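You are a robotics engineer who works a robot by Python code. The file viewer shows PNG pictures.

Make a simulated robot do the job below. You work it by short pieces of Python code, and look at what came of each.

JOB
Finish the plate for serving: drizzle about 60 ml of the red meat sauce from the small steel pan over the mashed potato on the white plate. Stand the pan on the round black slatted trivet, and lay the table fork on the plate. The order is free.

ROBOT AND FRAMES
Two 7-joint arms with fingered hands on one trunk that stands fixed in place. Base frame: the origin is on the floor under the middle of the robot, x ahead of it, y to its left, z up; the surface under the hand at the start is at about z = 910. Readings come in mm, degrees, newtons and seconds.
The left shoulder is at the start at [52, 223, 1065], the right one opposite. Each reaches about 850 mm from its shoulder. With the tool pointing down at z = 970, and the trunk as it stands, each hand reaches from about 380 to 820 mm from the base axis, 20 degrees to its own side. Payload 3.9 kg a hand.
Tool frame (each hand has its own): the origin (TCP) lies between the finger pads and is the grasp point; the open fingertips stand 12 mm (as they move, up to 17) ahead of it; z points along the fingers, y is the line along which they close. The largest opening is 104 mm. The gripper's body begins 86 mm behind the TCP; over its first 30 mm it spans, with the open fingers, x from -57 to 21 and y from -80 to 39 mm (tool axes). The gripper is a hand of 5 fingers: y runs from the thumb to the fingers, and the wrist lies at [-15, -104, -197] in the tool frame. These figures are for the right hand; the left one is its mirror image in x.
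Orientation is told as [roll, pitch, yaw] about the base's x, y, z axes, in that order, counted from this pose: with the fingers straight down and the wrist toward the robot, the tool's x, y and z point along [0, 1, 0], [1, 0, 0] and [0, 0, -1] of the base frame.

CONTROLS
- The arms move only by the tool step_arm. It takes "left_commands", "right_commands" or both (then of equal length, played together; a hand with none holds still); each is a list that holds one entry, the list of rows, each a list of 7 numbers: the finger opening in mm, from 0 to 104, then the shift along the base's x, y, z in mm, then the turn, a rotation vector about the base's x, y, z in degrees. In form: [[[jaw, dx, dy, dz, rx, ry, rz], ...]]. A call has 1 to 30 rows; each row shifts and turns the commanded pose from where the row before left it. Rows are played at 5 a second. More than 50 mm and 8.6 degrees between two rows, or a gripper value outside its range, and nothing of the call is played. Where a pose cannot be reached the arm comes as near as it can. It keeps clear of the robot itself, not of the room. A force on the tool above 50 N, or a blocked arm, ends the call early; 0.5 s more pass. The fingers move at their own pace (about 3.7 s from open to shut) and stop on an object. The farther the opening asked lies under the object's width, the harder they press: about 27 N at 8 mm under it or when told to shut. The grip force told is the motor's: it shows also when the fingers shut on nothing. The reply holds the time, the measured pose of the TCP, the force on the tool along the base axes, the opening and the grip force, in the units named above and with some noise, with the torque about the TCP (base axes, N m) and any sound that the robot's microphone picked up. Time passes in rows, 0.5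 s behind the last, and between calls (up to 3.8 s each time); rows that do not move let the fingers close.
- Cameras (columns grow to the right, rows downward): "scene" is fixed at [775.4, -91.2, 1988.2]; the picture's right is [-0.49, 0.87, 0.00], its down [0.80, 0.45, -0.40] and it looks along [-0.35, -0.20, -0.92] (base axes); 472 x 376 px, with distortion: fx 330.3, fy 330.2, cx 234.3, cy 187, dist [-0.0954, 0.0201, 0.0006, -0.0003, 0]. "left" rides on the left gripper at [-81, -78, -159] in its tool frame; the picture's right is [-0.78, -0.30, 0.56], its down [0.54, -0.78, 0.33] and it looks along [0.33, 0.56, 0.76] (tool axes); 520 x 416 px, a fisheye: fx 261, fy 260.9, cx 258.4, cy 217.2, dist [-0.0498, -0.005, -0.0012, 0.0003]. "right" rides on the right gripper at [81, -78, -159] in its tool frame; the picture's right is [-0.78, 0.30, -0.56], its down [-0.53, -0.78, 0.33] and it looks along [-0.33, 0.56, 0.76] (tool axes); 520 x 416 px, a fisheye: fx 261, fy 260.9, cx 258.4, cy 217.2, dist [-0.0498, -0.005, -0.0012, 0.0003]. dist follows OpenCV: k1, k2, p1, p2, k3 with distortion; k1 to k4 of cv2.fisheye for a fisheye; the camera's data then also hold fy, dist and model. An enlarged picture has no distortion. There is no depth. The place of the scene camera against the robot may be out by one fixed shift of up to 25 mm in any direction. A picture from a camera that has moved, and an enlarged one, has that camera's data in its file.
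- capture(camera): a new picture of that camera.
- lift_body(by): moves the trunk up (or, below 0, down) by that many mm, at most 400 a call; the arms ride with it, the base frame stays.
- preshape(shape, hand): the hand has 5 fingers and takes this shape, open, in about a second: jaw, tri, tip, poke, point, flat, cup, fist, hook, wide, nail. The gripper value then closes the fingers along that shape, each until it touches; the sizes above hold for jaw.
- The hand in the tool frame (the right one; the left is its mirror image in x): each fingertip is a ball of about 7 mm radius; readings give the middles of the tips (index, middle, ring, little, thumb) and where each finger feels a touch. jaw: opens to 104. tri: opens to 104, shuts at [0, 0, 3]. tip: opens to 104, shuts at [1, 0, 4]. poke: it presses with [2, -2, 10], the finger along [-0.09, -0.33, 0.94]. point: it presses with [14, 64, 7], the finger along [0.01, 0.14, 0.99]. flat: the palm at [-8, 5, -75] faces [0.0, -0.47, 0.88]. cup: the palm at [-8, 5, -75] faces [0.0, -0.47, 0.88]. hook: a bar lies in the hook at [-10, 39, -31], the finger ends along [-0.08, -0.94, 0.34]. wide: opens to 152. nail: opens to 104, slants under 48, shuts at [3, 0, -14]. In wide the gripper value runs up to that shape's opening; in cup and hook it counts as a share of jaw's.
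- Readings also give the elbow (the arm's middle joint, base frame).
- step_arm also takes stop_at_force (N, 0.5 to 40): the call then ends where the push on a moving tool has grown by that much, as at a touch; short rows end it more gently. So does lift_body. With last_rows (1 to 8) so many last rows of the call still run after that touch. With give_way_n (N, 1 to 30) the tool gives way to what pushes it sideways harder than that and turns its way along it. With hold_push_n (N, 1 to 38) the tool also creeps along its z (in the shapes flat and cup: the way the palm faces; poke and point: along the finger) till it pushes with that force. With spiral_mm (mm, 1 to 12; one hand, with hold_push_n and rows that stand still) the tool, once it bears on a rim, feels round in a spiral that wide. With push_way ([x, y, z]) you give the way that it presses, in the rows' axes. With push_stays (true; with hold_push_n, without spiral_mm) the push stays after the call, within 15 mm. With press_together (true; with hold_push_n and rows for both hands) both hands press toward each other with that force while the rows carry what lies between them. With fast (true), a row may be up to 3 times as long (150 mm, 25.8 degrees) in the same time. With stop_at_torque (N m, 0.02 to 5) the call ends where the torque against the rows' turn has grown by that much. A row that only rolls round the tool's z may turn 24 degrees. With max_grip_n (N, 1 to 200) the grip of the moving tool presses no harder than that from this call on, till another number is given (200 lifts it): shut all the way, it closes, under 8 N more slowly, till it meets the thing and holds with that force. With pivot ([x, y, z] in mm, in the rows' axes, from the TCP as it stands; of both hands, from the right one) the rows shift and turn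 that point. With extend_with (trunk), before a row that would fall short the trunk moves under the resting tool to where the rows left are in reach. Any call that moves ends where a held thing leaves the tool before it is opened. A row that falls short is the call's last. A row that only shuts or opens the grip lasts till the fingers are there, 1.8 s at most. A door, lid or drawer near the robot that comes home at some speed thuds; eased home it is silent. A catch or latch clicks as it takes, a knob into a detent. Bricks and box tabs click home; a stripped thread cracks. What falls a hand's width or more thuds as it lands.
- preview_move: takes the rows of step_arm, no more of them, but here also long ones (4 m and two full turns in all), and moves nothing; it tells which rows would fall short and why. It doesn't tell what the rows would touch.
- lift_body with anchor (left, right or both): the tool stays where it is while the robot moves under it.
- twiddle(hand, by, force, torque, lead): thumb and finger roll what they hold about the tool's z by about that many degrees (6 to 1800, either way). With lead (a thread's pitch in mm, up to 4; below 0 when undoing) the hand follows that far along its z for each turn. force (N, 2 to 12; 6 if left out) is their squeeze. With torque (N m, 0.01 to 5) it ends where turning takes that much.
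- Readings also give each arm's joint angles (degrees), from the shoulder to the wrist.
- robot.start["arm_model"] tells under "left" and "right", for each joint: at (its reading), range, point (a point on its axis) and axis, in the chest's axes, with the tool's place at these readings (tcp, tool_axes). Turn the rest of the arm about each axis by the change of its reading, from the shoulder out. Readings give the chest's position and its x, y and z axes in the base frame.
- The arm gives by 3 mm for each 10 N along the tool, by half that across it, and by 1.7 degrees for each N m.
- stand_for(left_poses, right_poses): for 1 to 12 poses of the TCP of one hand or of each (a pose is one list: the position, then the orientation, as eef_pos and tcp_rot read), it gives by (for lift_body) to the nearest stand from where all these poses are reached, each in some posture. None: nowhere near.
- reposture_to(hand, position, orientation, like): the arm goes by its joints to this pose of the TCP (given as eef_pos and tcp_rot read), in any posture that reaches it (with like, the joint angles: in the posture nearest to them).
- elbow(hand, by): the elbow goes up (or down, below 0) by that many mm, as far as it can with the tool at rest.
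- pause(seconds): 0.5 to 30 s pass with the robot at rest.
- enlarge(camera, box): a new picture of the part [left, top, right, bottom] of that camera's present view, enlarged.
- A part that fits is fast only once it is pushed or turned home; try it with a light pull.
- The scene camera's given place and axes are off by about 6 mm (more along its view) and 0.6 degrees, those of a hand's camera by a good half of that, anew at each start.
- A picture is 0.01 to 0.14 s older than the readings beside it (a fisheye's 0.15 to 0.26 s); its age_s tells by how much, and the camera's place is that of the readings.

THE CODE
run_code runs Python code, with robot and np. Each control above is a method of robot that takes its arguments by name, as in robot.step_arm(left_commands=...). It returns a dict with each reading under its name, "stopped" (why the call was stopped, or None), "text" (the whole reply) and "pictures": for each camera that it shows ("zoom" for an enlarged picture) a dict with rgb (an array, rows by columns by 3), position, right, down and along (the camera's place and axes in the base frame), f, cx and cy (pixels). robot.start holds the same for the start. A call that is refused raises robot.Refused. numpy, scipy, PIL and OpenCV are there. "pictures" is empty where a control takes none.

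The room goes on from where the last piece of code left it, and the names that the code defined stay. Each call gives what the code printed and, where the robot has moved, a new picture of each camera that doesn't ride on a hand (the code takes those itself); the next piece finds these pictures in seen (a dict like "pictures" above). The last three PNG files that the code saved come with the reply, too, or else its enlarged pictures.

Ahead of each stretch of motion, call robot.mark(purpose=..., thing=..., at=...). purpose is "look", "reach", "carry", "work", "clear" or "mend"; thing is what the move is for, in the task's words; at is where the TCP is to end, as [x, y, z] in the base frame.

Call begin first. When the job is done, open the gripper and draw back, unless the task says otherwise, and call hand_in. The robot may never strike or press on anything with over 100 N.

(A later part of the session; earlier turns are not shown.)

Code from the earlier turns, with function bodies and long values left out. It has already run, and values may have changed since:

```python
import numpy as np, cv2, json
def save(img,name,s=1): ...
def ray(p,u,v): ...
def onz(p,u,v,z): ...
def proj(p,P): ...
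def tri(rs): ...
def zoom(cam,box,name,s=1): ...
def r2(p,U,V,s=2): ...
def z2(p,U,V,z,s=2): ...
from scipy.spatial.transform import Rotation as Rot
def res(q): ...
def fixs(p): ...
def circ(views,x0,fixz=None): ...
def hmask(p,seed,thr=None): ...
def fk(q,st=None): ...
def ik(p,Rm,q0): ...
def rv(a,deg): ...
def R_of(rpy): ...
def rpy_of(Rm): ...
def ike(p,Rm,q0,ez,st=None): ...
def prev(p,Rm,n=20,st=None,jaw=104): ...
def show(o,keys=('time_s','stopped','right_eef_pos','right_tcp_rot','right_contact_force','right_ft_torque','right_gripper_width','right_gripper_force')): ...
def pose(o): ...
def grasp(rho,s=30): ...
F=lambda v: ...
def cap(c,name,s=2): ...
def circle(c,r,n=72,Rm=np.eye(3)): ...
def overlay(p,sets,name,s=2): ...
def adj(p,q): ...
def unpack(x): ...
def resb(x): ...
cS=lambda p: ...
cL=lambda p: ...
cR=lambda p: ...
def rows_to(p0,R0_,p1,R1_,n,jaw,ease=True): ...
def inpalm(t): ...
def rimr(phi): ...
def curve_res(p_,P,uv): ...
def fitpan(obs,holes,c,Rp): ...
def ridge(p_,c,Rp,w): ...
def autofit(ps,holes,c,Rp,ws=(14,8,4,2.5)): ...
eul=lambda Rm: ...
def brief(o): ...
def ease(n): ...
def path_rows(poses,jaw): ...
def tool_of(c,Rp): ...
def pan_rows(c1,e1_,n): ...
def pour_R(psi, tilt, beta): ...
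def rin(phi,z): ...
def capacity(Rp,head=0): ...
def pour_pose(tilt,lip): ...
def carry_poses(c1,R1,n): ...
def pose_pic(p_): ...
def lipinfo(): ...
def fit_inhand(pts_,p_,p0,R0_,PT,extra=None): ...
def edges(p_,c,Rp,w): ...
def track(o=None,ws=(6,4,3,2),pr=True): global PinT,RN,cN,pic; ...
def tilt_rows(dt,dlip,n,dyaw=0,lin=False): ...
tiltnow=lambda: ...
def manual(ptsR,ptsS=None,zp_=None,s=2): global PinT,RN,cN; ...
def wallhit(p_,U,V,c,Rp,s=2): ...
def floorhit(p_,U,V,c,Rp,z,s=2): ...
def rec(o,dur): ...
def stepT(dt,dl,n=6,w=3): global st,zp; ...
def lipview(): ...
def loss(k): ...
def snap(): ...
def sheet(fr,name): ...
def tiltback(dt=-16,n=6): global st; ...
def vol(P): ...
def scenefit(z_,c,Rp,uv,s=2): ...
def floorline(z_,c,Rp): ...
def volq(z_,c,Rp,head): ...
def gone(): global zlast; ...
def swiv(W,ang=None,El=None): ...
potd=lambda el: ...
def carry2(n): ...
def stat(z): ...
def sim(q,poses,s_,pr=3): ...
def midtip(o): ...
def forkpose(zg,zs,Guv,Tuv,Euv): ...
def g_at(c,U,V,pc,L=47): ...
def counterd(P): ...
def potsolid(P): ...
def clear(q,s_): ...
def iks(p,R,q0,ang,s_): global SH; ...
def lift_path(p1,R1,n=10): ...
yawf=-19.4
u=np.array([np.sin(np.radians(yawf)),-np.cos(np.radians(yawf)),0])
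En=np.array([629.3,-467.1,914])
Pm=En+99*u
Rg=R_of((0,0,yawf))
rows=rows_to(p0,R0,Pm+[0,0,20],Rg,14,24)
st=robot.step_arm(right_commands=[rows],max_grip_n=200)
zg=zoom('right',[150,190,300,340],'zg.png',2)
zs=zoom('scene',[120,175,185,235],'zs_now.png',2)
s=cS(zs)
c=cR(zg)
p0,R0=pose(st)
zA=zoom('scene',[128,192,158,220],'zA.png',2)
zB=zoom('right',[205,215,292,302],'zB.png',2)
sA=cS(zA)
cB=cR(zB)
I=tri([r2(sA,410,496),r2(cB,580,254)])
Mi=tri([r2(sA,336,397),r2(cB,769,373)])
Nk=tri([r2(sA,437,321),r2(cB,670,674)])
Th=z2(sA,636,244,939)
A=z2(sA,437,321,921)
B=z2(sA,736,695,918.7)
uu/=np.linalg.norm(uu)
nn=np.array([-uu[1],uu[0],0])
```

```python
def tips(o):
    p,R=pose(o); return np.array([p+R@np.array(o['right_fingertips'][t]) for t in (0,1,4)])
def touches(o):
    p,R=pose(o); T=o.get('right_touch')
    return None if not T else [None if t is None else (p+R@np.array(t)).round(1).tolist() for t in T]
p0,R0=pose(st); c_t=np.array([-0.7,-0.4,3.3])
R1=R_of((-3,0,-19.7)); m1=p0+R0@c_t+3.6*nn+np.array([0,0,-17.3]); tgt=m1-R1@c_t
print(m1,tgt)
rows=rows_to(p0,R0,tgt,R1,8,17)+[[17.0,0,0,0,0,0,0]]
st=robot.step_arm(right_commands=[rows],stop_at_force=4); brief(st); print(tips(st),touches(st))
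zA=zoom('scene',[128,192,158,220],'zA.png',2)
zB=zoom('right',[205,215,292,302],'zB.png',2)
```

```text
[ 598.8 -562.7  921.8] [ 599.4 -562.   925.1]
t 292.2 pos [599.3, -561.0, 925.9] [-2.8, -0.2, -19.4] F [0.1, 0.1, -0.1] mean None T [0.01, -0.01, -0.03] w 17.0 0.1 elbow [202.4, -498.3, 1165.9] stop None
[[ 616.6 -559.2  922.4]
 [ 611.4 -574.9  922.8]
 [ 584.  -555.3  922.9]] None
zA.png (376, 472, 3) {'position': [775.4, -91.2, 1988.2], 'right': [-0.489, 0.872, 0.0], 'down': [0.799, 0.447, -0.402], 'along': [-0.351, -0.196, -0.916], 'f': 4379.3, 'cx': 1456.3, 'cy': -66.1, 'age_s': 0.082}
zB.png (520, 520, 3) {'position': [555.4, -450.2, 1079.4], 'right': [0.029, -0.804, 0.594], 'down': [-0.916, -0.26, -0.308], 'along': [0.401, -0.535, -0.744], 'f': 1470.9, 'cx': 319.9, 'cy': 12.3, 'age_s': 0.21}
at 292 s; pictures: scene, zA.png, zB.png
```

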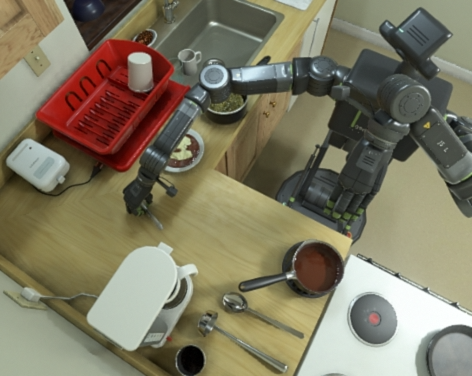

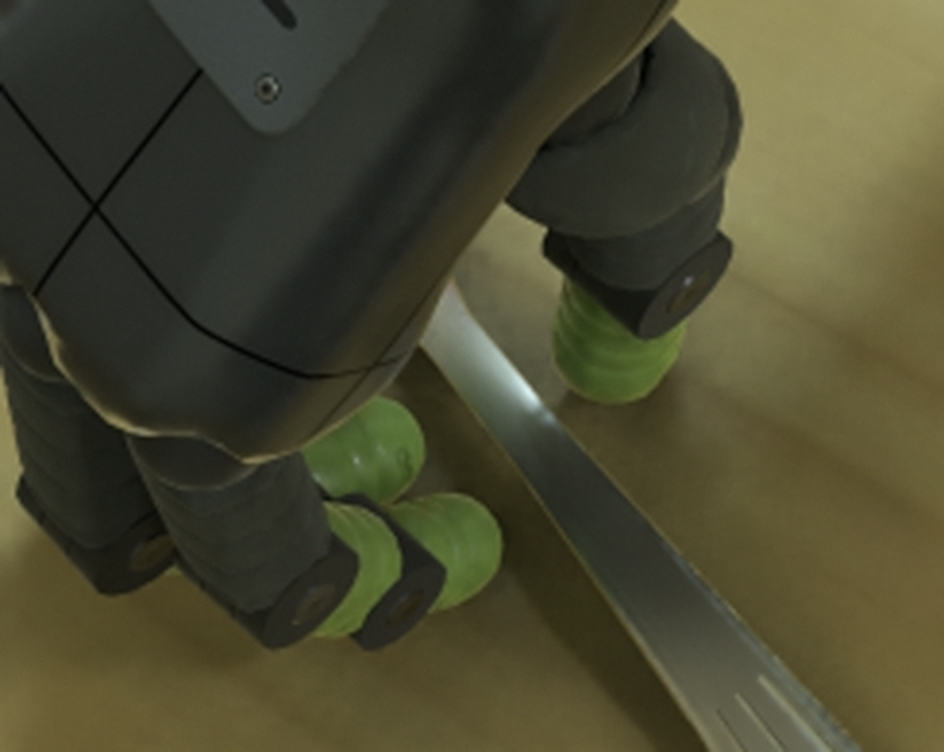

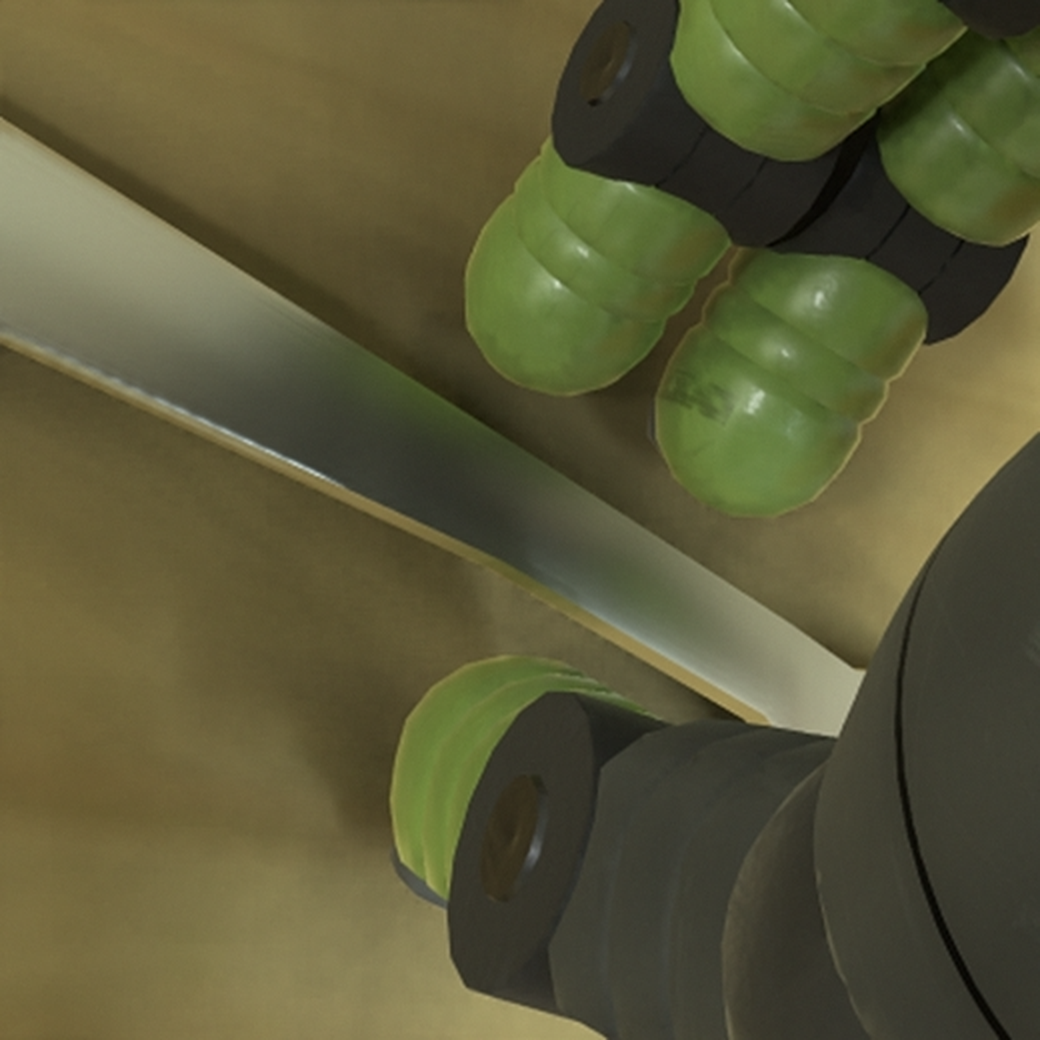

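```python
sA=cS(zA); cB=cR(zB)
I=tri([r2(sA,443,552),r2(cB,563,298)]); Mi=tri([r2(sA,368,453),r2(cB,757,417)]); Nk=tri([r2(sA,437,321),r2(cB,812,694)])
print(I,Mi,Nk)
Th=z2(sA,617,340,922.8)
for U,V in [(340,409),(490,493),(600,560),(700,622),(812,694)]:
    o_,d_=r2(cB,U,V); t=((A-o_)@nn)/(d_@nn); P=o_+t*d_; print(round((P-B)@uu+50.5,1),P)
for nm,P in (('index',I[0]),('middle',Mi[0]),('thumb',Th)): print(nm,'s',round((P-B)@uu+50.5,1),'n',round((P-B)@nn,1),'z',P[2].round(1))
# stem centre in the scene picture from its edges
for a,b in [((500,445),(545,402)),((560,535),(612,478))]:
    print([round((z2(sA,*x,921)-B)@nn,1) for x in (a,b)])
```

```text
(array([ 616.8, -558.7,  919.8]), [0.38138555999543644, 0.3813855599955067]) (array([ 610.9, -574.1,  921.7]), [0.30549686305237145, 0.3054968630526357]) (array([ 592.1, -576.5,  924. ]), [0.3598598494412579, 0.35985984944141025])
76.2 [ 605.2 -540.3  921.7]
87.5 [ 601.4 -550.9  923.1]
96.6 [ 598.3 -559.4  923.6]
105.1 [ 595.4 -567.5  923.8]
115.3 [ 592.  -577.1  923.8]
index s 89.6 n 17.1 z 919.8
middle s 106.1 n 16.9 z 921.7
thumb s 97.8 n -15.9 z 922.8
[np.float64(3.5), np.float64(-4.2)]
[np.float64(4.6), np.float64(-4.7)]
at 292 s; pictures: none, as the robot has not moved
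```

```python
import cv2
from scipy.ndimage import map_coordinates, gaussian_filter
def avgzoom(cam,box,n=4):
    zz=[robot.enlarge(camera=cam,box=box)['pictures']['zoom'] for _ in range(n)]
    z=dict(zz[0]); z['rgb']=np.mean([a['rgb'].astype(float) for a in zz],0); return z
def samp(img,P): return np.stack([map_coordinates(img[...,k],[(P[:,1]+.5)/2-.5,(P[:,0]+.5)/2-.5],order=1) for k in range(3)],1)
def ball_pts(img,c0,r0,angs):
    out=[]
    for a in np.radians(angs):
        rr=np.arange(r0-14,r0+14,0.5); P=np.array(c0)+rr[:,None]*[np.cos(a),np.sin(a)]
        v=samp(img,P); g=gaussian_filter(v[:,1]/(v.sum(1)+1)*3+v[:,1]/255*2,2); i=np.argmin(np.gradient(g)); out.append(P[i])
    return np.array(out)
def edge_pts(img,a,b,n=12,w=9):
    a=np.array(a,float);b=np.array(b,float); d=(b-a)/np.linalg.norm(b-a); nr=np.array([-d[1],d[0]]); out=[]
    for k in np.linspace(0,1,n):
        rr=np.arange(-w,w,0.5); P=a+(b-a)*k+rr[:,None]*nr
        v=np.mean([samp(img,P+d*j) for j in range(-4,5,2)],0); v=gaussian_filter(v,(1.5,0))
        g=np.linalg.norm(np.gradient(v,axis=0),axis=1); out.append(P[np.argmax(g)])
    return np.array(out)
a_=avgzoom('scene',[128,192,158,220]); b_=avgzoom('right',[205,215,292,302])
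sA=cS(a_); cB=cR(b_)
D={}
D['sI']=ball_pts(a_['rgb'],(443,552),60,range(-100,80,10)); D['sM']=ball_pts(a_['rgb'],(368,453),57,range(-70,50,10))
D['cI']=ball_pts(b_['rgb'],(563,298),97,range(40,215,10)); D['cM']=ball_pts(b_['rgb'],(757,417),100,range(40,165,10))
D['sE']=edge_pts(a_['rgb'],(445,378),(590,580)); D['sE2']=edge_pts(a_['rgb'],(480,327),(640,512)); D['cE']=edge_pts(b_['rgb'],(400,372),(780,620))
for k,z_ in (('s',a_),('c',b_)):
    im=cv2.resize(z_['rgb'].astype(np.uint8),None,fx=2,fy=2,interpolation=cv2.INTER_CUBIC)
    for kk,v in D.items():
        if kk[0]==k:
            for P in v: cv2.circle(im,(int(round(P[0])),int(round(P[1]))),1,(255,0,255),-1)
    im=im[280:640,280:720] if k=='s' else im[160:720,340:900]
    save(im,k+'_fit.png',2)
def fitball(cam,pts):
    dirs=np.array([r2(cam,*P)[1] for P in pts]); x=np.linalg.lstsq(dirs,np.ones(len(dirs)),rcond=None)[0]
    ca=1/np.linalg.norm(x); return (r2(cam,*pts[0])[0],x*ca),np.sqrt(1-ca*ca)
def plane(cam,pts):
    dirs=np.array([r2(cam,*P)[1] for P in pts]); n_=np.linalg.svd(dirs)[2][2]; return n_,n_@r2(cam,*pts[0])[0]
ps=plane(sA,D['sE']); pc_=plane(cB,D['cE'])
for k in 'IM':
    rs,as_=fitball(sA,D['s'+k]); rc,ac=fitball(cB,D['c'+k]); C=tri([rs,rc]); P=C[0]
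    Ep=np.linalg.solve(np.array([ps[0],pc_[0],uu]),[ps[1],pc_[1],uu@P])
    print(k,C,'r',round(as_*np.linalg.norm(P-rs[0]),2),round(ac*np.linalg.norm(P-rc[0]),2),'edge',Ep,'dn',round((P-Ep)@nn,1),'dz',round((P-Ep)[2],1))
```

```text
I (array([ 616.6, -558.1,  921.2]), [0.6190498210226588, 0.6190498210227933]) r 7.01 6.87 edge [ 604.8 -553.8  922.6] dn 12.5 dz -1.4
M (array([ 610.9, -574.2,  921.7]), [0.6082804584157819, 0.6082804584156623]) r 7.09 7.06 edge [ 598.3 -569.6  924.2] dn 13.5 dz -2.5
at 292 s; pictures: s_fit.png, c_fit.png
```

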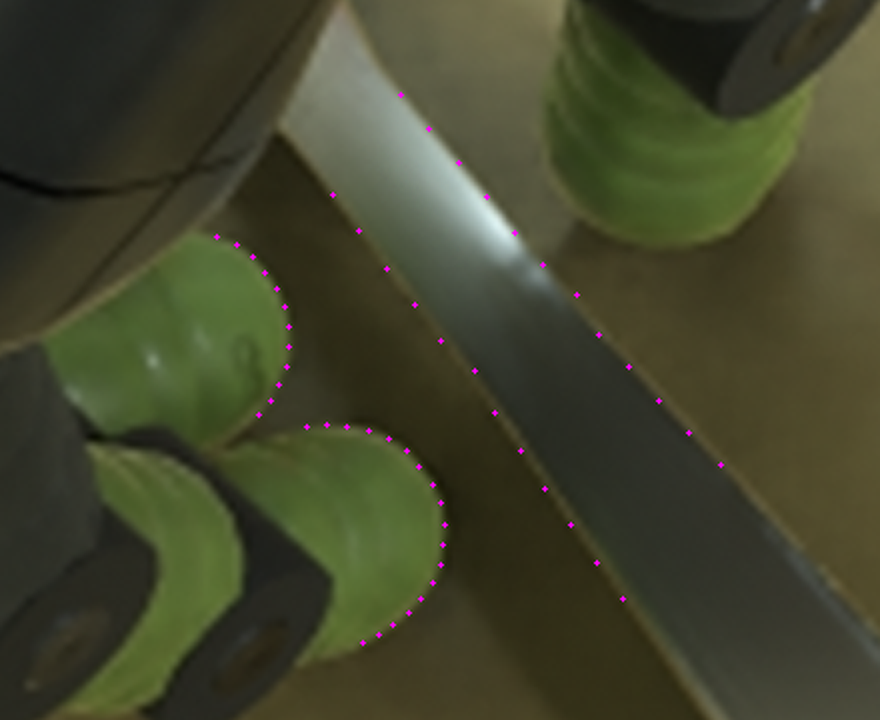

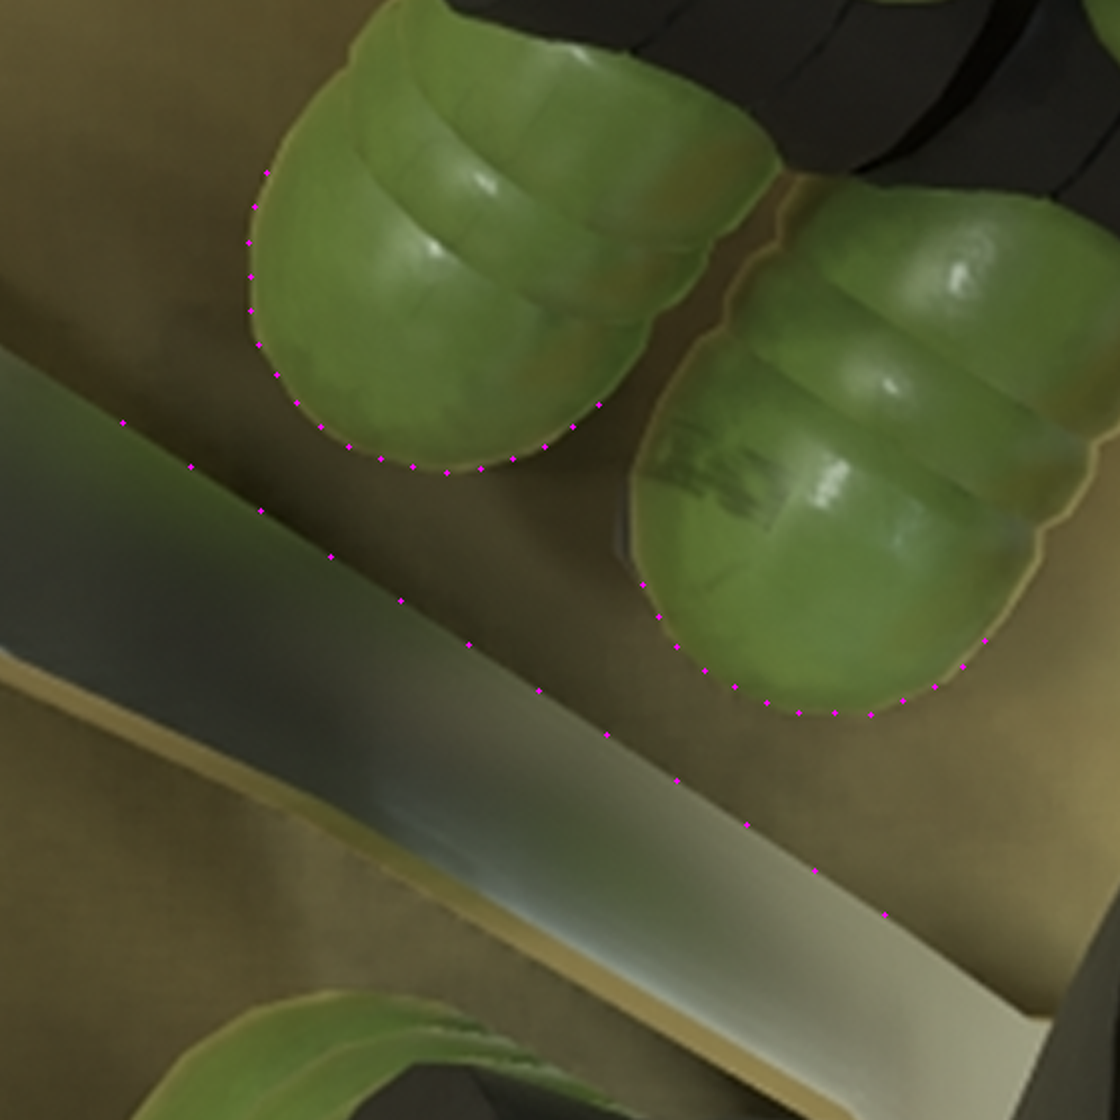

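```python
rows=[[6.0,-0.5,0.2,0.6,0,0,0]]+[[6.0,0,0,0,0,0,0]]*6
st=robot.step_arm(right_commands=[rows],max_grip_n=3); brief(st); print(tips(st),touches(st),st['right_fingertips'])
zA=zoom('scene',[128,192,158,220],'zA.png',2)
zB=zoom('right',[205,215,292,302],'zB.png',2)
```

```text
t 294.4 pos [597.9, -561.4, 926.0] [-2.8, -0.2, -19.4] F [-0.1, -0.8, 0.4] mean [-0.37, 0.02, -0.01] T [0.0, 0.04, -0.02] w 5.1 1.0 elbow [201.5, -499.4, 1166.3] stop None
[[ 611.3 -558.2  921.7]
 [ 604.1 -572.1  922.4]
 [ 587.5 -557.8  923. ]] [None, [599.2, -570.7, 922.3], None, None, [594.4, -560.0, 922.9]] [[7.7, 11.5, 4.0], [-7.8, 9.4, 4.0], [-24.9, -7.6, -58.5], [-35.6, -8.9, -64.1], [0.1, -11.0, 3.0]]
zA.png (376, 472, 3) {'position': [775.4, -91.2, 1988.2], 'right': [-0.489, 0.872, 0.0], 'down': [0.799, 0.447, -0.402], 'along': [-0.351, -0.196, -0.916], 'f': 4379.3, 'cx': 1456.3, 'cy': -66.1, 'age_s': 0.04}
zB.png (520, 520, 3) {'position': [553.5, -450.8, 1080.7], 'right': [0.027, -0.804, 0.594], 'down': [-0.915, -0.259, -0.31], 'along': [0.403, -0.535, -0.742], 'f': 1470.9, 'cx': 319.9, 'cy': 12.3, 'age_s': 0.201}
at 294 s; pictures: scene, zA.png, zB.png
```

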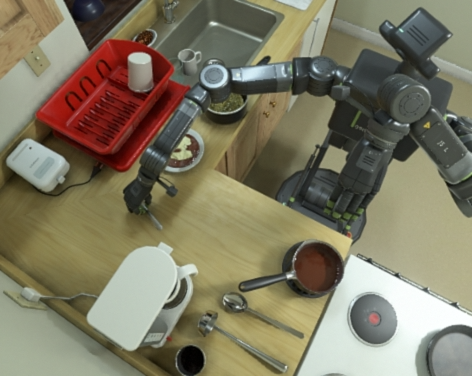

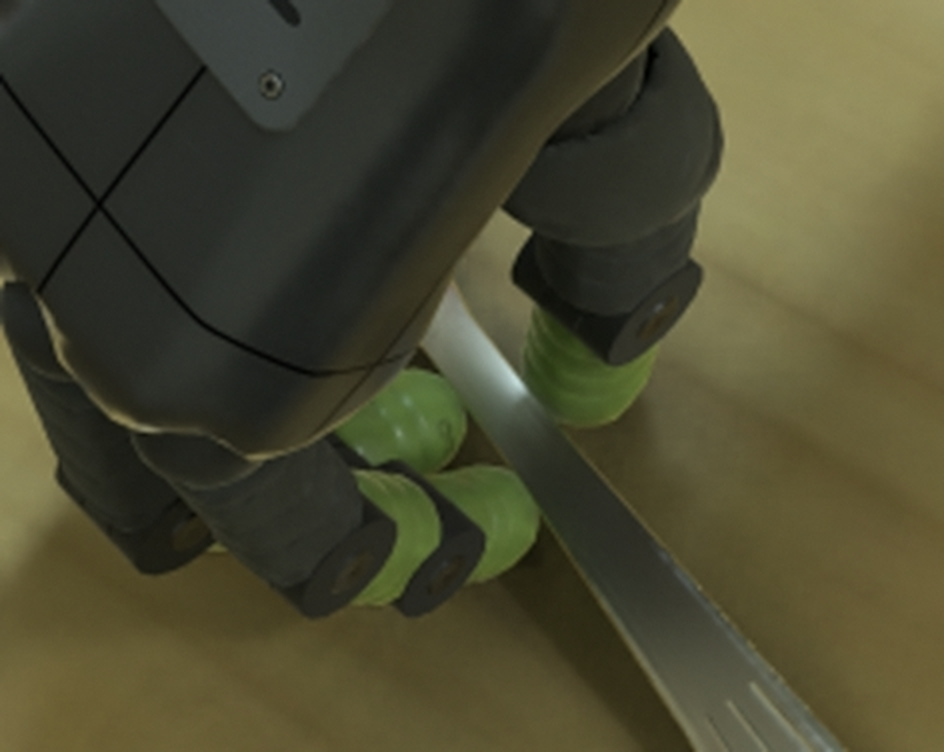

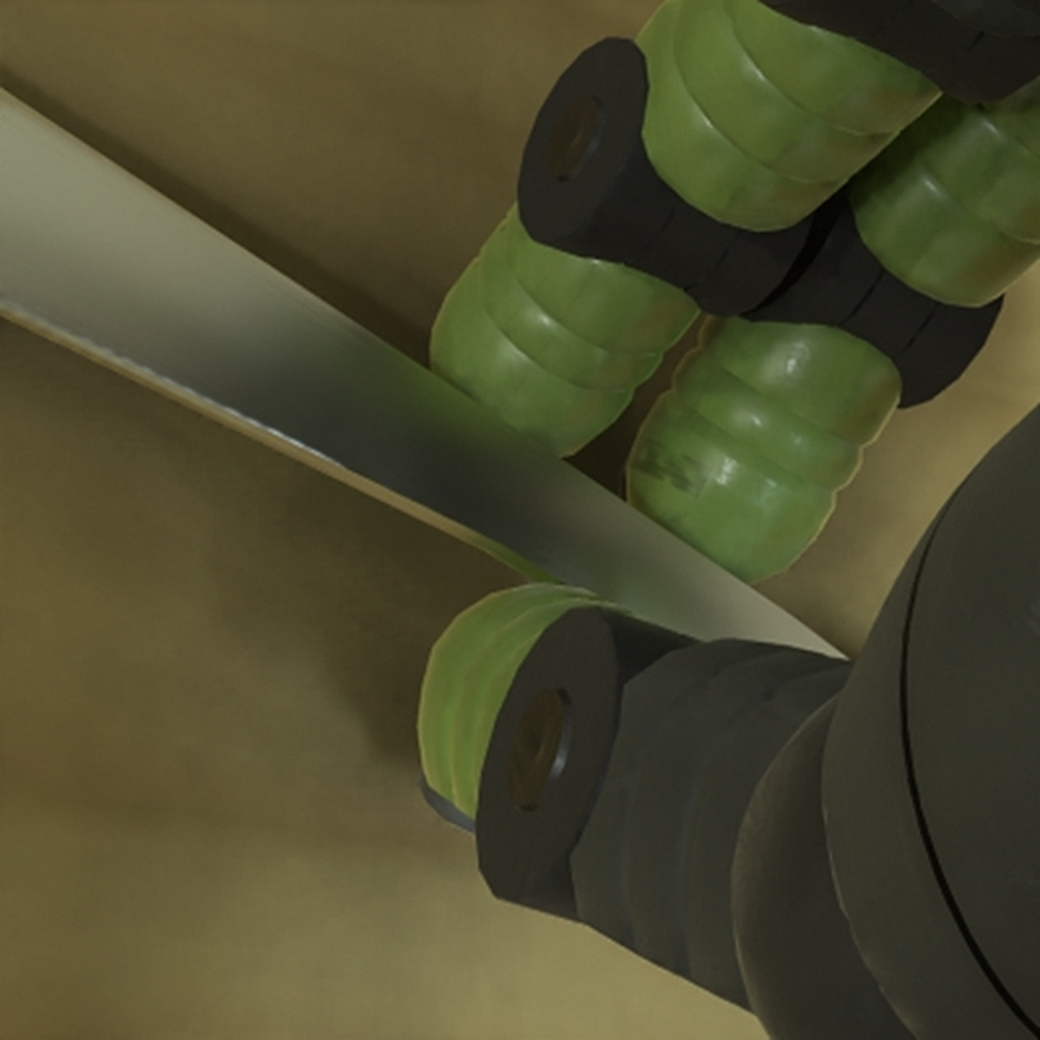

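```python
rows=[[2.8,0,0,0,0,0,0]]*4
st=robot.step_arm(right_commands=[rows],max_grip_n=3); brief(st); print(tips(st),touches(st),st['right_fingertips'],st.get('right_touch'))
zA=zoom('scene',[128,192,158,220],'zA.png',2)
zB=zoom('right',[205,215,292,302],'zB.png',2)
```

```text
t 295.4 pos [597.9, -561.4, 925.8] [-2.8, -0.2, -19.4] F [-0.2, 0.3, 0.6] mean [0.24, 0.16, -0.06] T [-0.03, 0.02, 0.0] w 5.1 3.1 elbow [201.5, -499.4, 1166.3] stop None
[[ 611.3 -557.   922.3]
 [ 604.4 -573.6  922.7]
 [ 588.2 -557.2  922.9]] [[605.9, -554.2, 922.9], [598.4, -571.0, 922.8], None, None, [594.1, -560.1, 922.7]] [[8.8, 11.2, 3.1], [-9.2, 10.2, 3.6], [-25.2, -6.0, -60.5], [-35.9, -6.6, -65.4], [0.9, -10.6, 2.8]] [[9.6, 5.1, 2.5], [-8.7, 3.6, 3.4], None, None, [0.1, -4.0, 3.1]]
zA.png (376, 472, 3) {'position': [775.4, -91.2, 1988.2], 'right': [-0.489, 0.872, 0.0], 'down': [0.799, 0.447, -0.402], 'along': [-0.351, -0.196, -0.916], 'f': 4379.3, 'cx': 1456.3, 'cy': -66.1, 'age_s': 0.043}
zB.png (520, 520, 3) {'position': [553.5, -450.9, 1080.5], 'right': [0.027, -0.804, 0.594], 'down': [-0.915, -0.259, -0.31], 'along': [0.403, -0.535, -0.743], 'f': 1470.9, 'cx': 319.9, 'cy': 12.3, 'age_s': 0.205}
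at 295 s; pictures: scene, zA.png, zB.png
```

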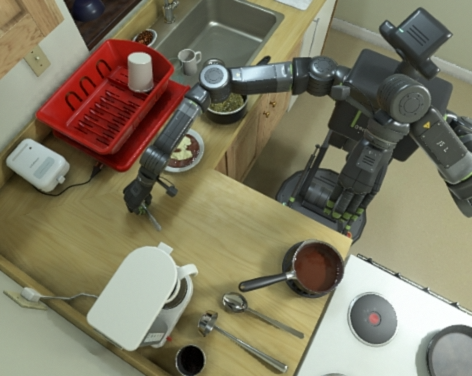

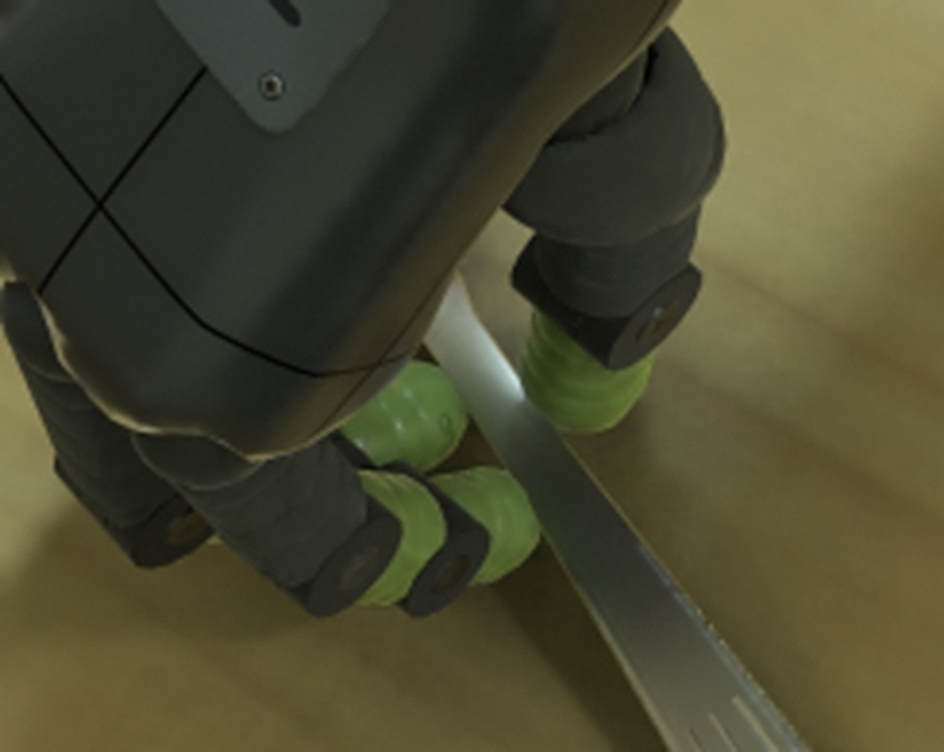

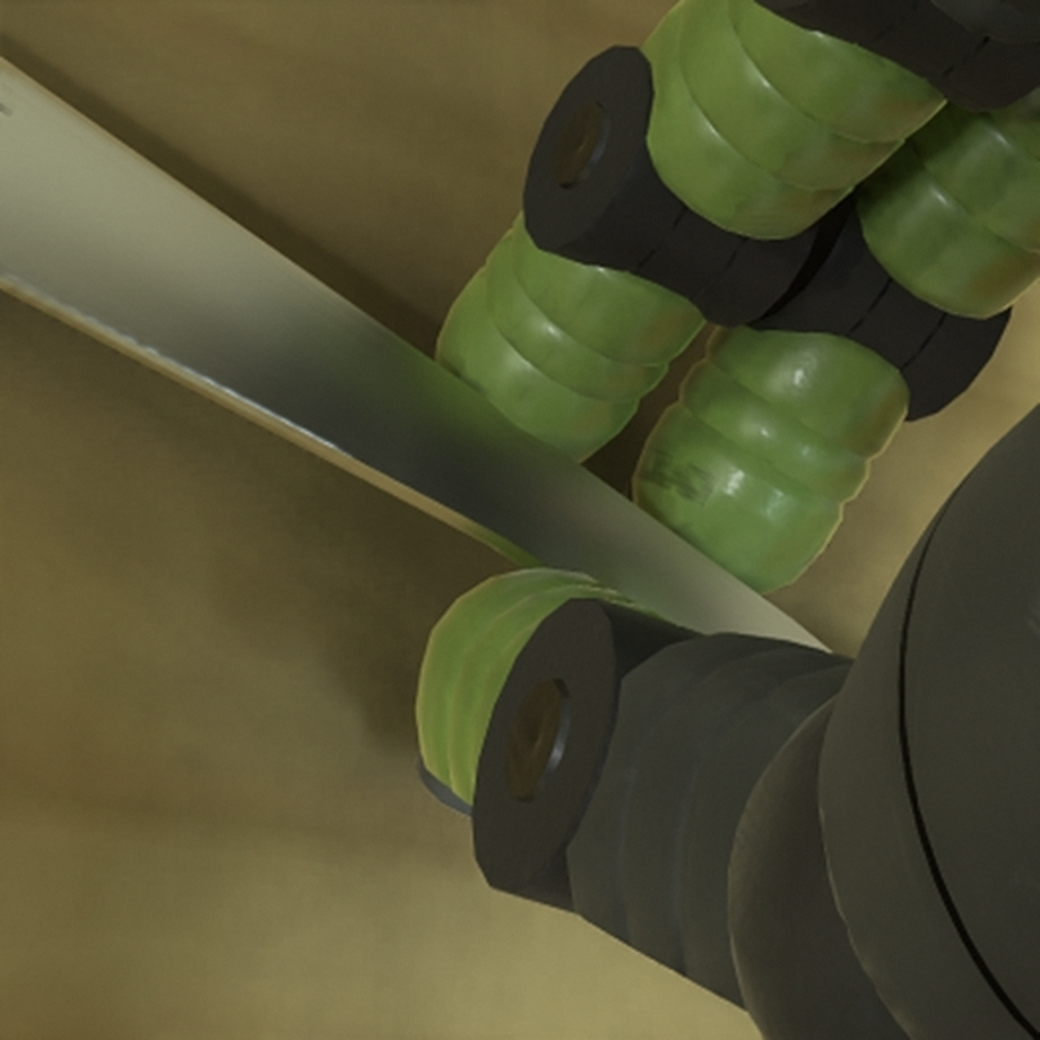

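```python
p0,R0=pose(st); q=np.array(st['right_joint angles'])
p1=p0+np.array([-45,0,40.]); N=12; poses=[]
for t in np.linspace(0,1,N+1):
    k=t*t*(3-2*t); k2=np.clip((t-0.3)/0.7,0,1); k2=k2*k2*(3-2*k2)
    poses.append((p0+(p1-p0)*np.array([k2,k2,k]),rv([0,0,1],7*k2)@R0))
robot.mark(purpose='carry',thing='table fork',at=[408,-561,941])
st=robot.step_arm(right_commands=[path_rows(poses,2.8)]); brief(st); print(st['right_fingertips'],st.get('right_touch'))
zs=zoom('scene',[120,160,200,226],'zs_now.png',2)
zB=zoom('right',[205,215,292,302],'zB.png',2)
pr=cap('right','r_now.png',2)
```

```text
t 298.0 pos [554.9, -560.6, 967.2] [-2.7, -0.3, -12.6] F [0.7, 0.0, 0.3] mean None T [-0.03, 0.0, -0.02] w 6.4 2.6 elbow [146.6, -526.9, 1178.7] stop None
[[8.8, 10.0, 3.8], [-9.2, 10.2, 3.6], [-25.2, -6.1, -61.2], [-35.9, -6.6, -65.4], [-0.1, -9.7, 2.8]] [[9.1, 4.2, 2.2], [-9.0, 3.2, 4.2], None, None, [0.5, -4.3, 2.3]]
zs_now.png (376, 472, 3) {'position': [775.4, -91.2, 1988.2], 'right': [-0.489, 0.872, 0.0], 'down': [0.799, 0.447, -0.402], 'along': [-0.351, -0.196, -0.916], 'f': 1860.5, 'cx': 658.5, 'cy': 153.9, 'age_s': 0.046}
zB.png (520, 520, 3) {'position': [495.8, -457.0, 1120.4], 'right': [0.124, -0.794, 0.595], 'down': [-0.877, -0.368, -0.308], 'along': [0.464, -0.484, -0.742], 'f': 1470.9, 'cx': 319.9, 'cy': 12.3, 'age_s': 0.208}
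at 298 s; pictures: scene, zs_now.png, zB.png, r_now.png
```

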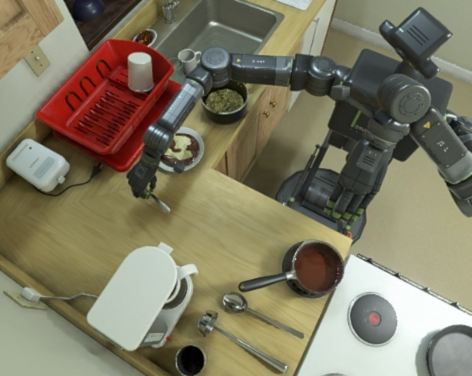

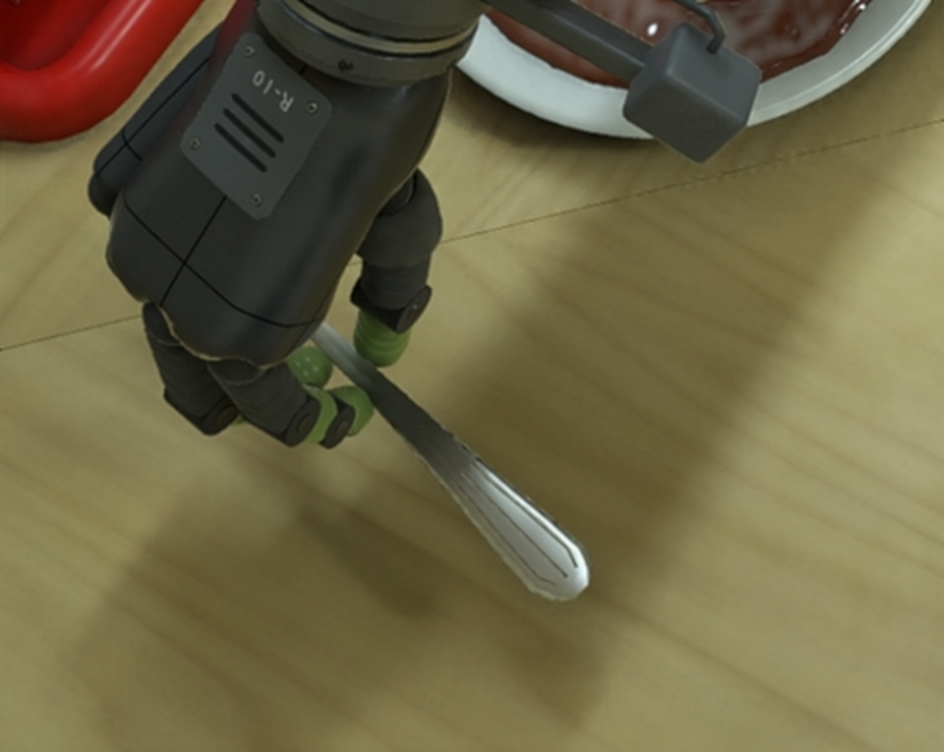

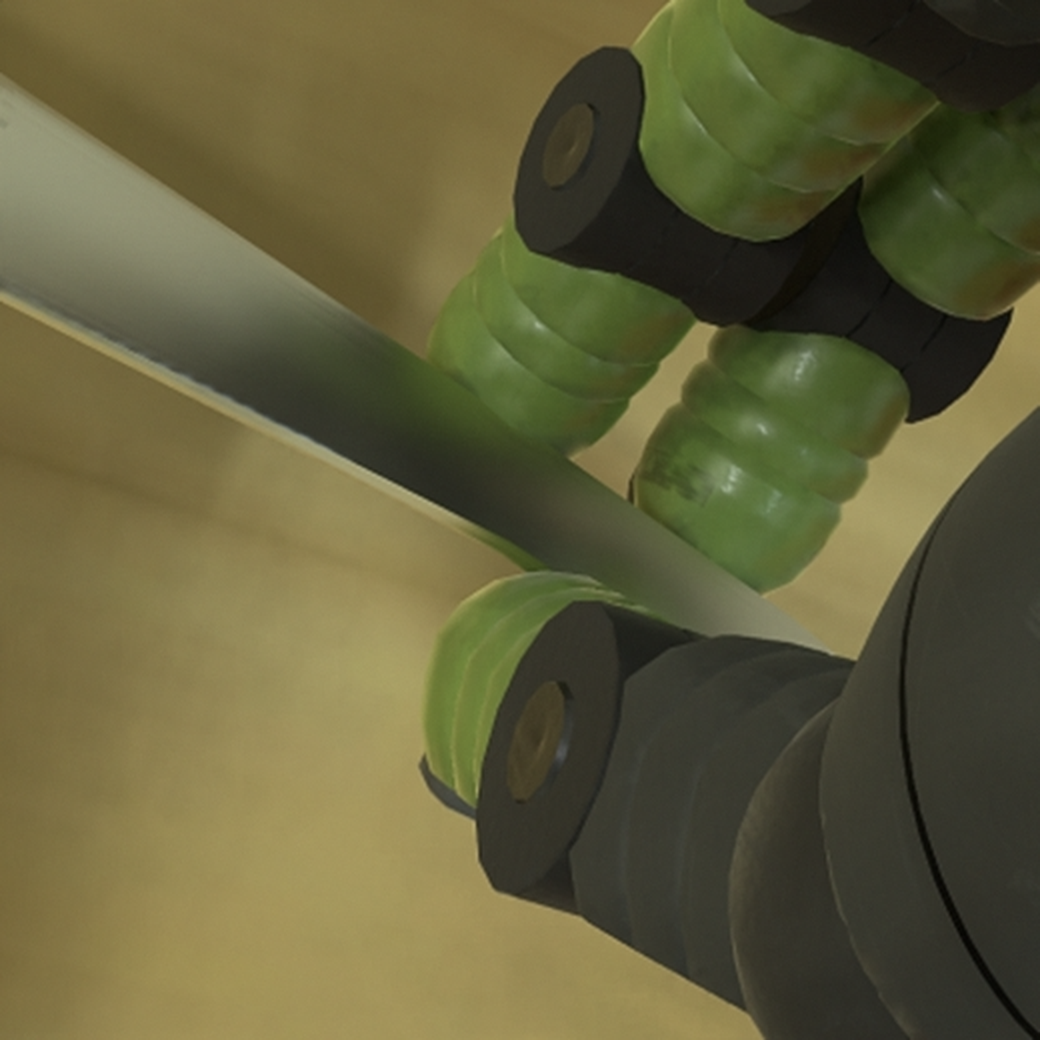

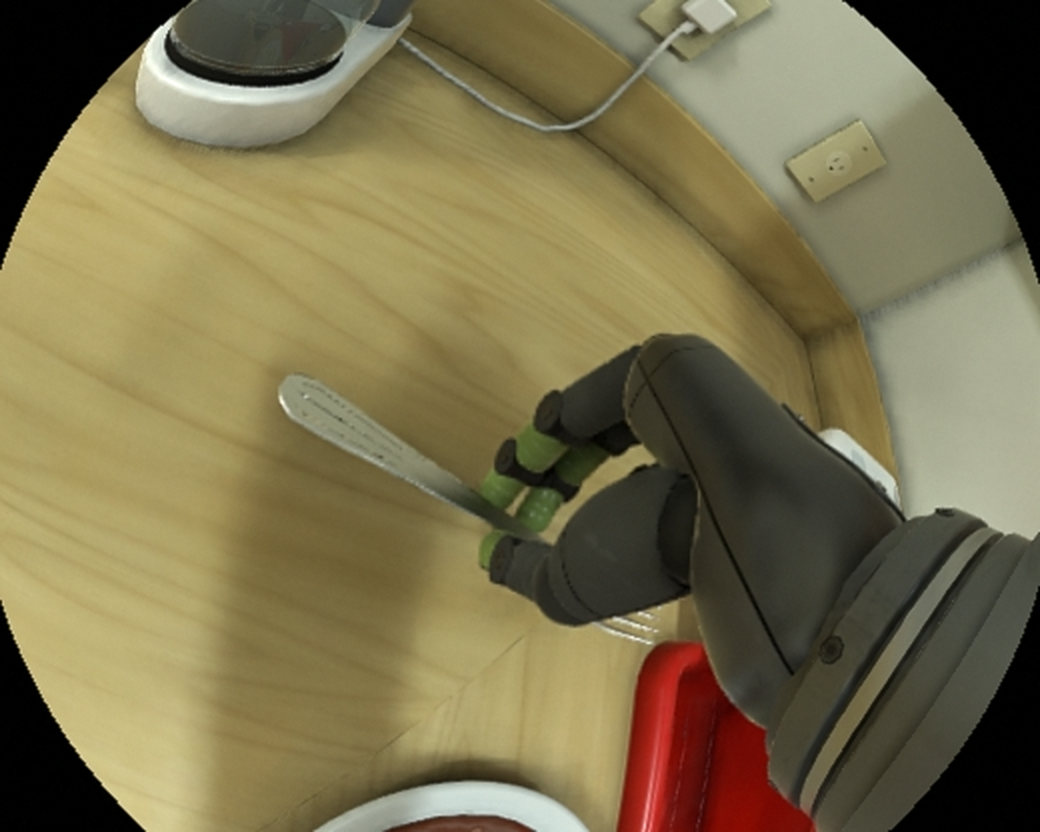

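```python
p0,R0=pose(st); q=np.array(st['right_joint angles'])
E=tri([r2(cS(zs),578,592),r2(cR(pr),281,383)]); ct=np.array([0,-0.3,3.0]); pc=p0+R0@ct
St=z2(cS(zs),345,359,pc[2]+1.4)
d=E[0]-St; yf=np.degrees(np.arctan2(-d[0],d[1])); print(E,pc,St,d,yf,np.linalg.norm(d))
pitchf=np.degrees(np.arctan2(d[2]+9.5,97)); print('handle up against flat lying',pitchf)
psi=3.0; R1=rv([0,0,1],psi)@rv([1,0,0],np.clip(2.2-pitchf,-3,5))@rv([0,0,1],-yf)@R0
pf=np.array([408.0,-561.7,947.0]); print(rpy_of(R1))
rvv=Rot.from_matrix(R1@R0.T).as_rotvec(); poses=[]
for t in np.linspace(0,1,19):
    k=np.clip(t/0.85,0,1); k=k*k*(3-2*k); k2=np.clip((t-0.55)/0.45,0,1); k2=k2*k2*(3-2*k2)
    R=Rot.from_rotvec(rvv*k).as_matrix()@R0
    poses.append((pc+(pf-pc)*np.array([k,k,k2])-R@ct,R))
sim(q,poses,st,3)
rows=path_rows(poses,2.8); print(robot.preview_move(right_commands=[rows])['text'])
if abs(pitchf)<6:
    st=robot.step_arm(right_commands=[rows]); brief(st); print(st['right_fingertips'],st.get('right_touch'))
zs=zoom('scene',[140,118,220,184],'zs_now.png',2)
zr=zoom('right',[130,150,370,400],'zr_now.png',2)
```

```text
(array([ 576.4, -466.2,  954.6]), [0.8127110775552863, 0.8127110775552975]) [ 554.6 -560.7  964.2] [ 552.2 -563.1  965.6] [ 24.2  96.9 -11. ] -14.007783251805924 100.4552370307228
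handle up against flat lying -0.8611444301304161
[ 0.4 -0.4  4.4]
    [ 554.9 -560.6  967.2] [ 91.6  70.6 -92.3  71.1  78.  -51.8  16.9] 0.0 el [ 148.5 -525.7 1178.1] pot 181
    [ 540.2 -560.7  967.2] [ 91.5  73.4 -92.2  74.3  79.1 -51.5  15.1] 0.0 el [ 133.1 -531.7 1178.1] pot 185
    [ 504.9 -561.   967.2] [ 91.2  80.  -91.8  81.   82.5 -50.8  10.1] 0.0 el [  97.  -542.5 1178.2] pot 190
    [ 462.4 -561.3  967.2] [ 91.   87.5 -91.7  87.5  87.8 -50.1   2.4] 0.0 el [  54.8 -549.7 1178.7] pot 179
    [ 425.8 -561.6  964.3] [ 90.7  93.6 -92.1  91.8  93.3 -49.4  -5.5] 0.0 el [  19.9 -551.5 1179.1] pot 177
    [ 408.4 -561.7  955.3] [ 90.2  96.3 -93.3  93.5  96.1 -47.8  -9.7] 0.0 el [   4.5 -551.1 1179.2] pot 177
    [ 408.3 -561.7  950. ] [ 89.8  96.2 -93.9  93.4  96.3 -46.9  -9.9] 0.0 el [   4.8 -551.1 1179.1] pot 177
every row is in reach
right fingertips at the last pose, as now bent (base frame): [[416.0, -552.0, 945.0], [418.0, -570.0, 945.0], [403.0, -587.0, 1010.0], [403.0, -598.0, 1015.0], [397.0, -563.0, 946.0]]
t 302.7 pos [406.7, -561.9, 948.6] [0.0, -0.2, 4.5] F [-0.5, 0.1, -1.0] mean None T [-0.01, 0.04, -0.02] w 6.4 2.7 elbow [3.6, -548.4, 1180.1] stop None
[[8.8, 10.0, 3.8], [-9.2, 10.2, 3.6], [-25.2, -6.1, -61.2], [-35.9, -6.6, -65.4], [-0.1, -9.7, 2.8]] [[9.7, 4.3, 1.6], [-8.8, 4.1, 3.8], None, None, [0.1, -4.4, 2.1]]
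zs_now.png (376, 472, 3) {'position': [775.4, -91.2, 1988.2], 'right': [-0.489, 0.872, 0.0], 'down': [0.799, 0.447, -0.402], 'along': [-0.351, -0.196, -0.916], 'f': 1858.1, 'cx': 544.7, 'cy': 393.0, 'age_s': 0.096}
zr_now.png (520, 520, 3) {'position': [321.4, -486.5, 1106.5], 'right': [0.354, -0.751, 0.557], 'down': [-0.732, -0.593, -0.334], 'along': [0.581, -0.29, -0.76], 'f': 395.3, 'cx': 283.3, 'cy': 116.0, 'age_s': 0.224}
at 303 s; pictures: scene, zs_now.png, zr_now.png
```

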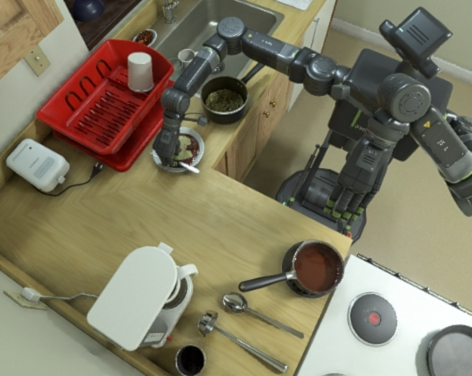

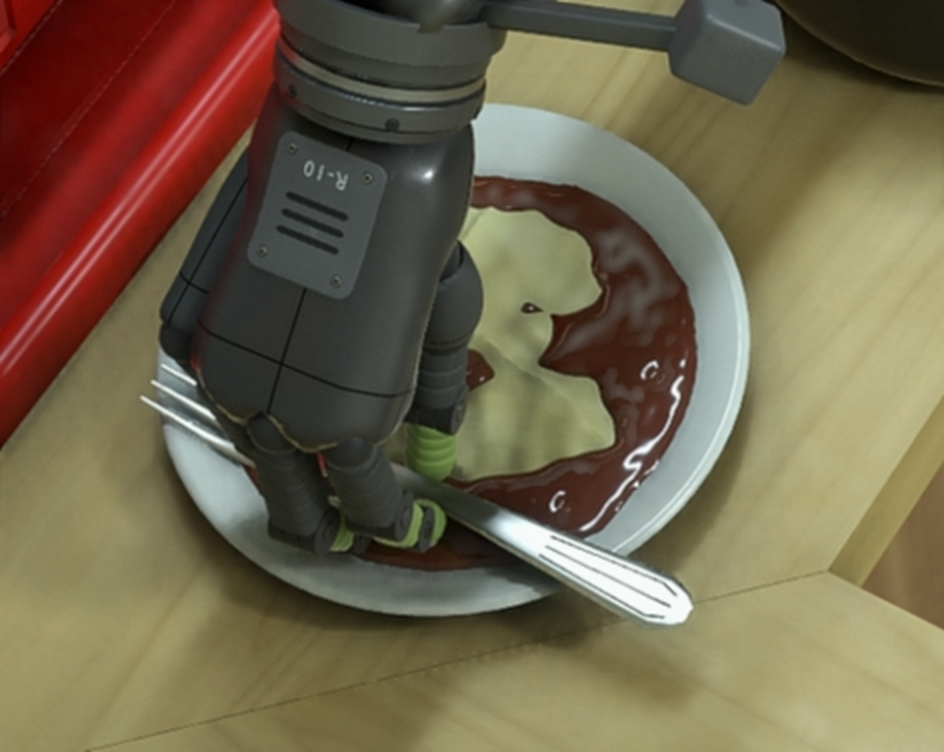

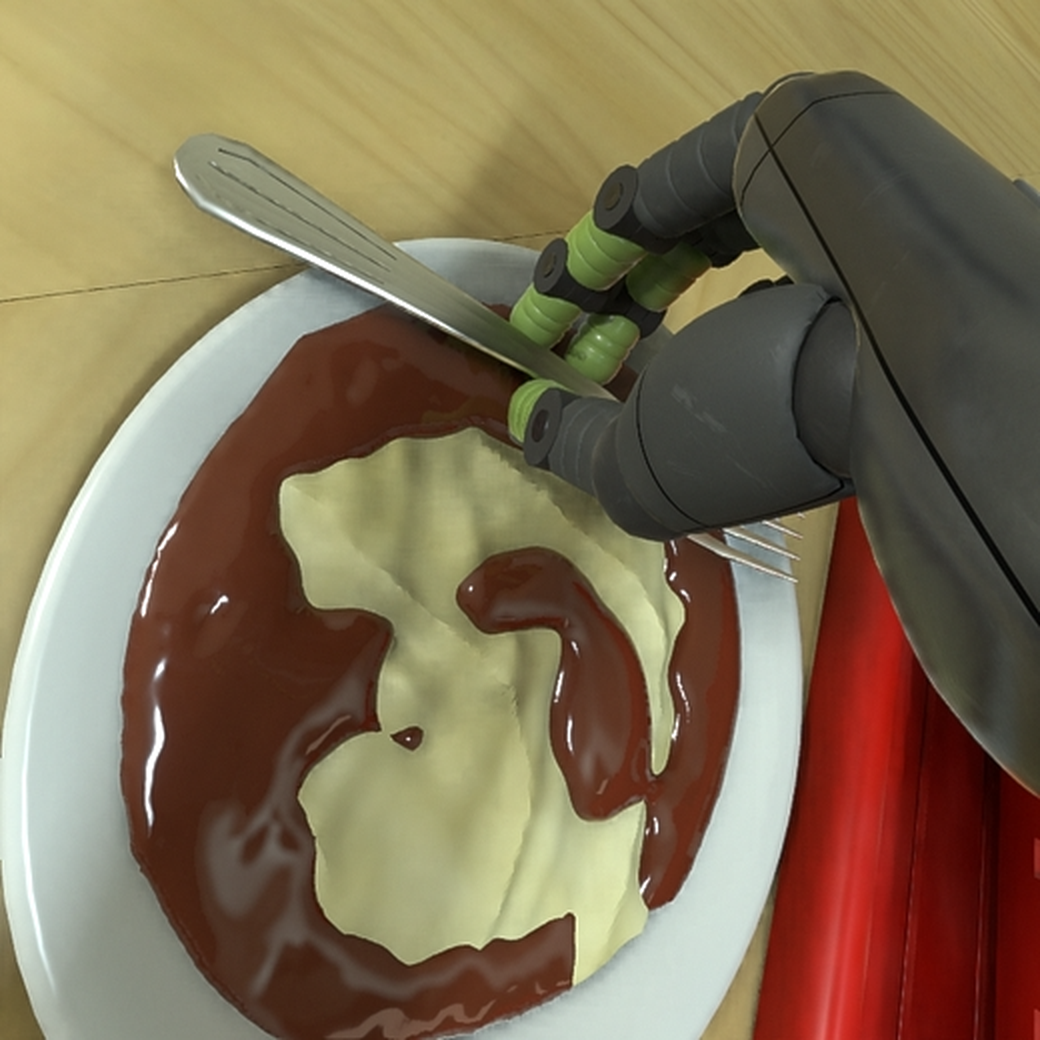

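```python
p0,R0=pose(st)
rows=rows_to(p0,R0,p0+np.array([0.5,0,-7.5]),R0,6,2.8)
st=robot.step_arm(right_commands=[rows],stop_at_force=2.5); brief(st); print(tips(st),st.get('right_touch'))
zs=zoom('scene',[140,118,220,184],'zs_now.png',2)
zr=zoom('right',[130,150,370,400],'zr_now.png',2)
```

```text
t 304.1 pos [407.1, -562.1, 941.8] [0.0, -0.1, 4.5] F [-0.8, 0.6, 0.4] mean None T [-0.01, 0.05, 0.01] w 6.4 3.0 elbow [4.2, -553.0, 1182.3] stop None
[[ 415.1 -553.1  938.2]
 [ 417.  -570.1  937.9]
 [ 397.2 -563.9  939.5]] [[10.3, 5.0, 0.8], [-8.7, 3.6, 0.0], None, None, [0.3, -4.3, 0.8]]
zs_now.png (376, 472, 3) {'position': [775.4, -91.2, 1988.2], 'right': [-0.489, 0.872, 0.0], 'down': [0.799, 0.447, -0.402], 'along': [-0.351, -0.196, -0.916], 'f': 1858.1, 'cx': 544.7, 'cy': 393.0, 'age_s': 0.074}
zr_now.png (520, 520, 3) {'position': [322.9, -487.5, 1099.4], 'right': [0.354, -0.752, 0.556], 'down': [-0.732, -0.593, -0.335], 'along': [0.582, -0.288, -0.761], 'f': 395.3, 'cx': 283.3, 'cy': 116.0, 'age_s': 0.207}
at 305 s; pictures: scene, zs_now.png, zr_now.png
```

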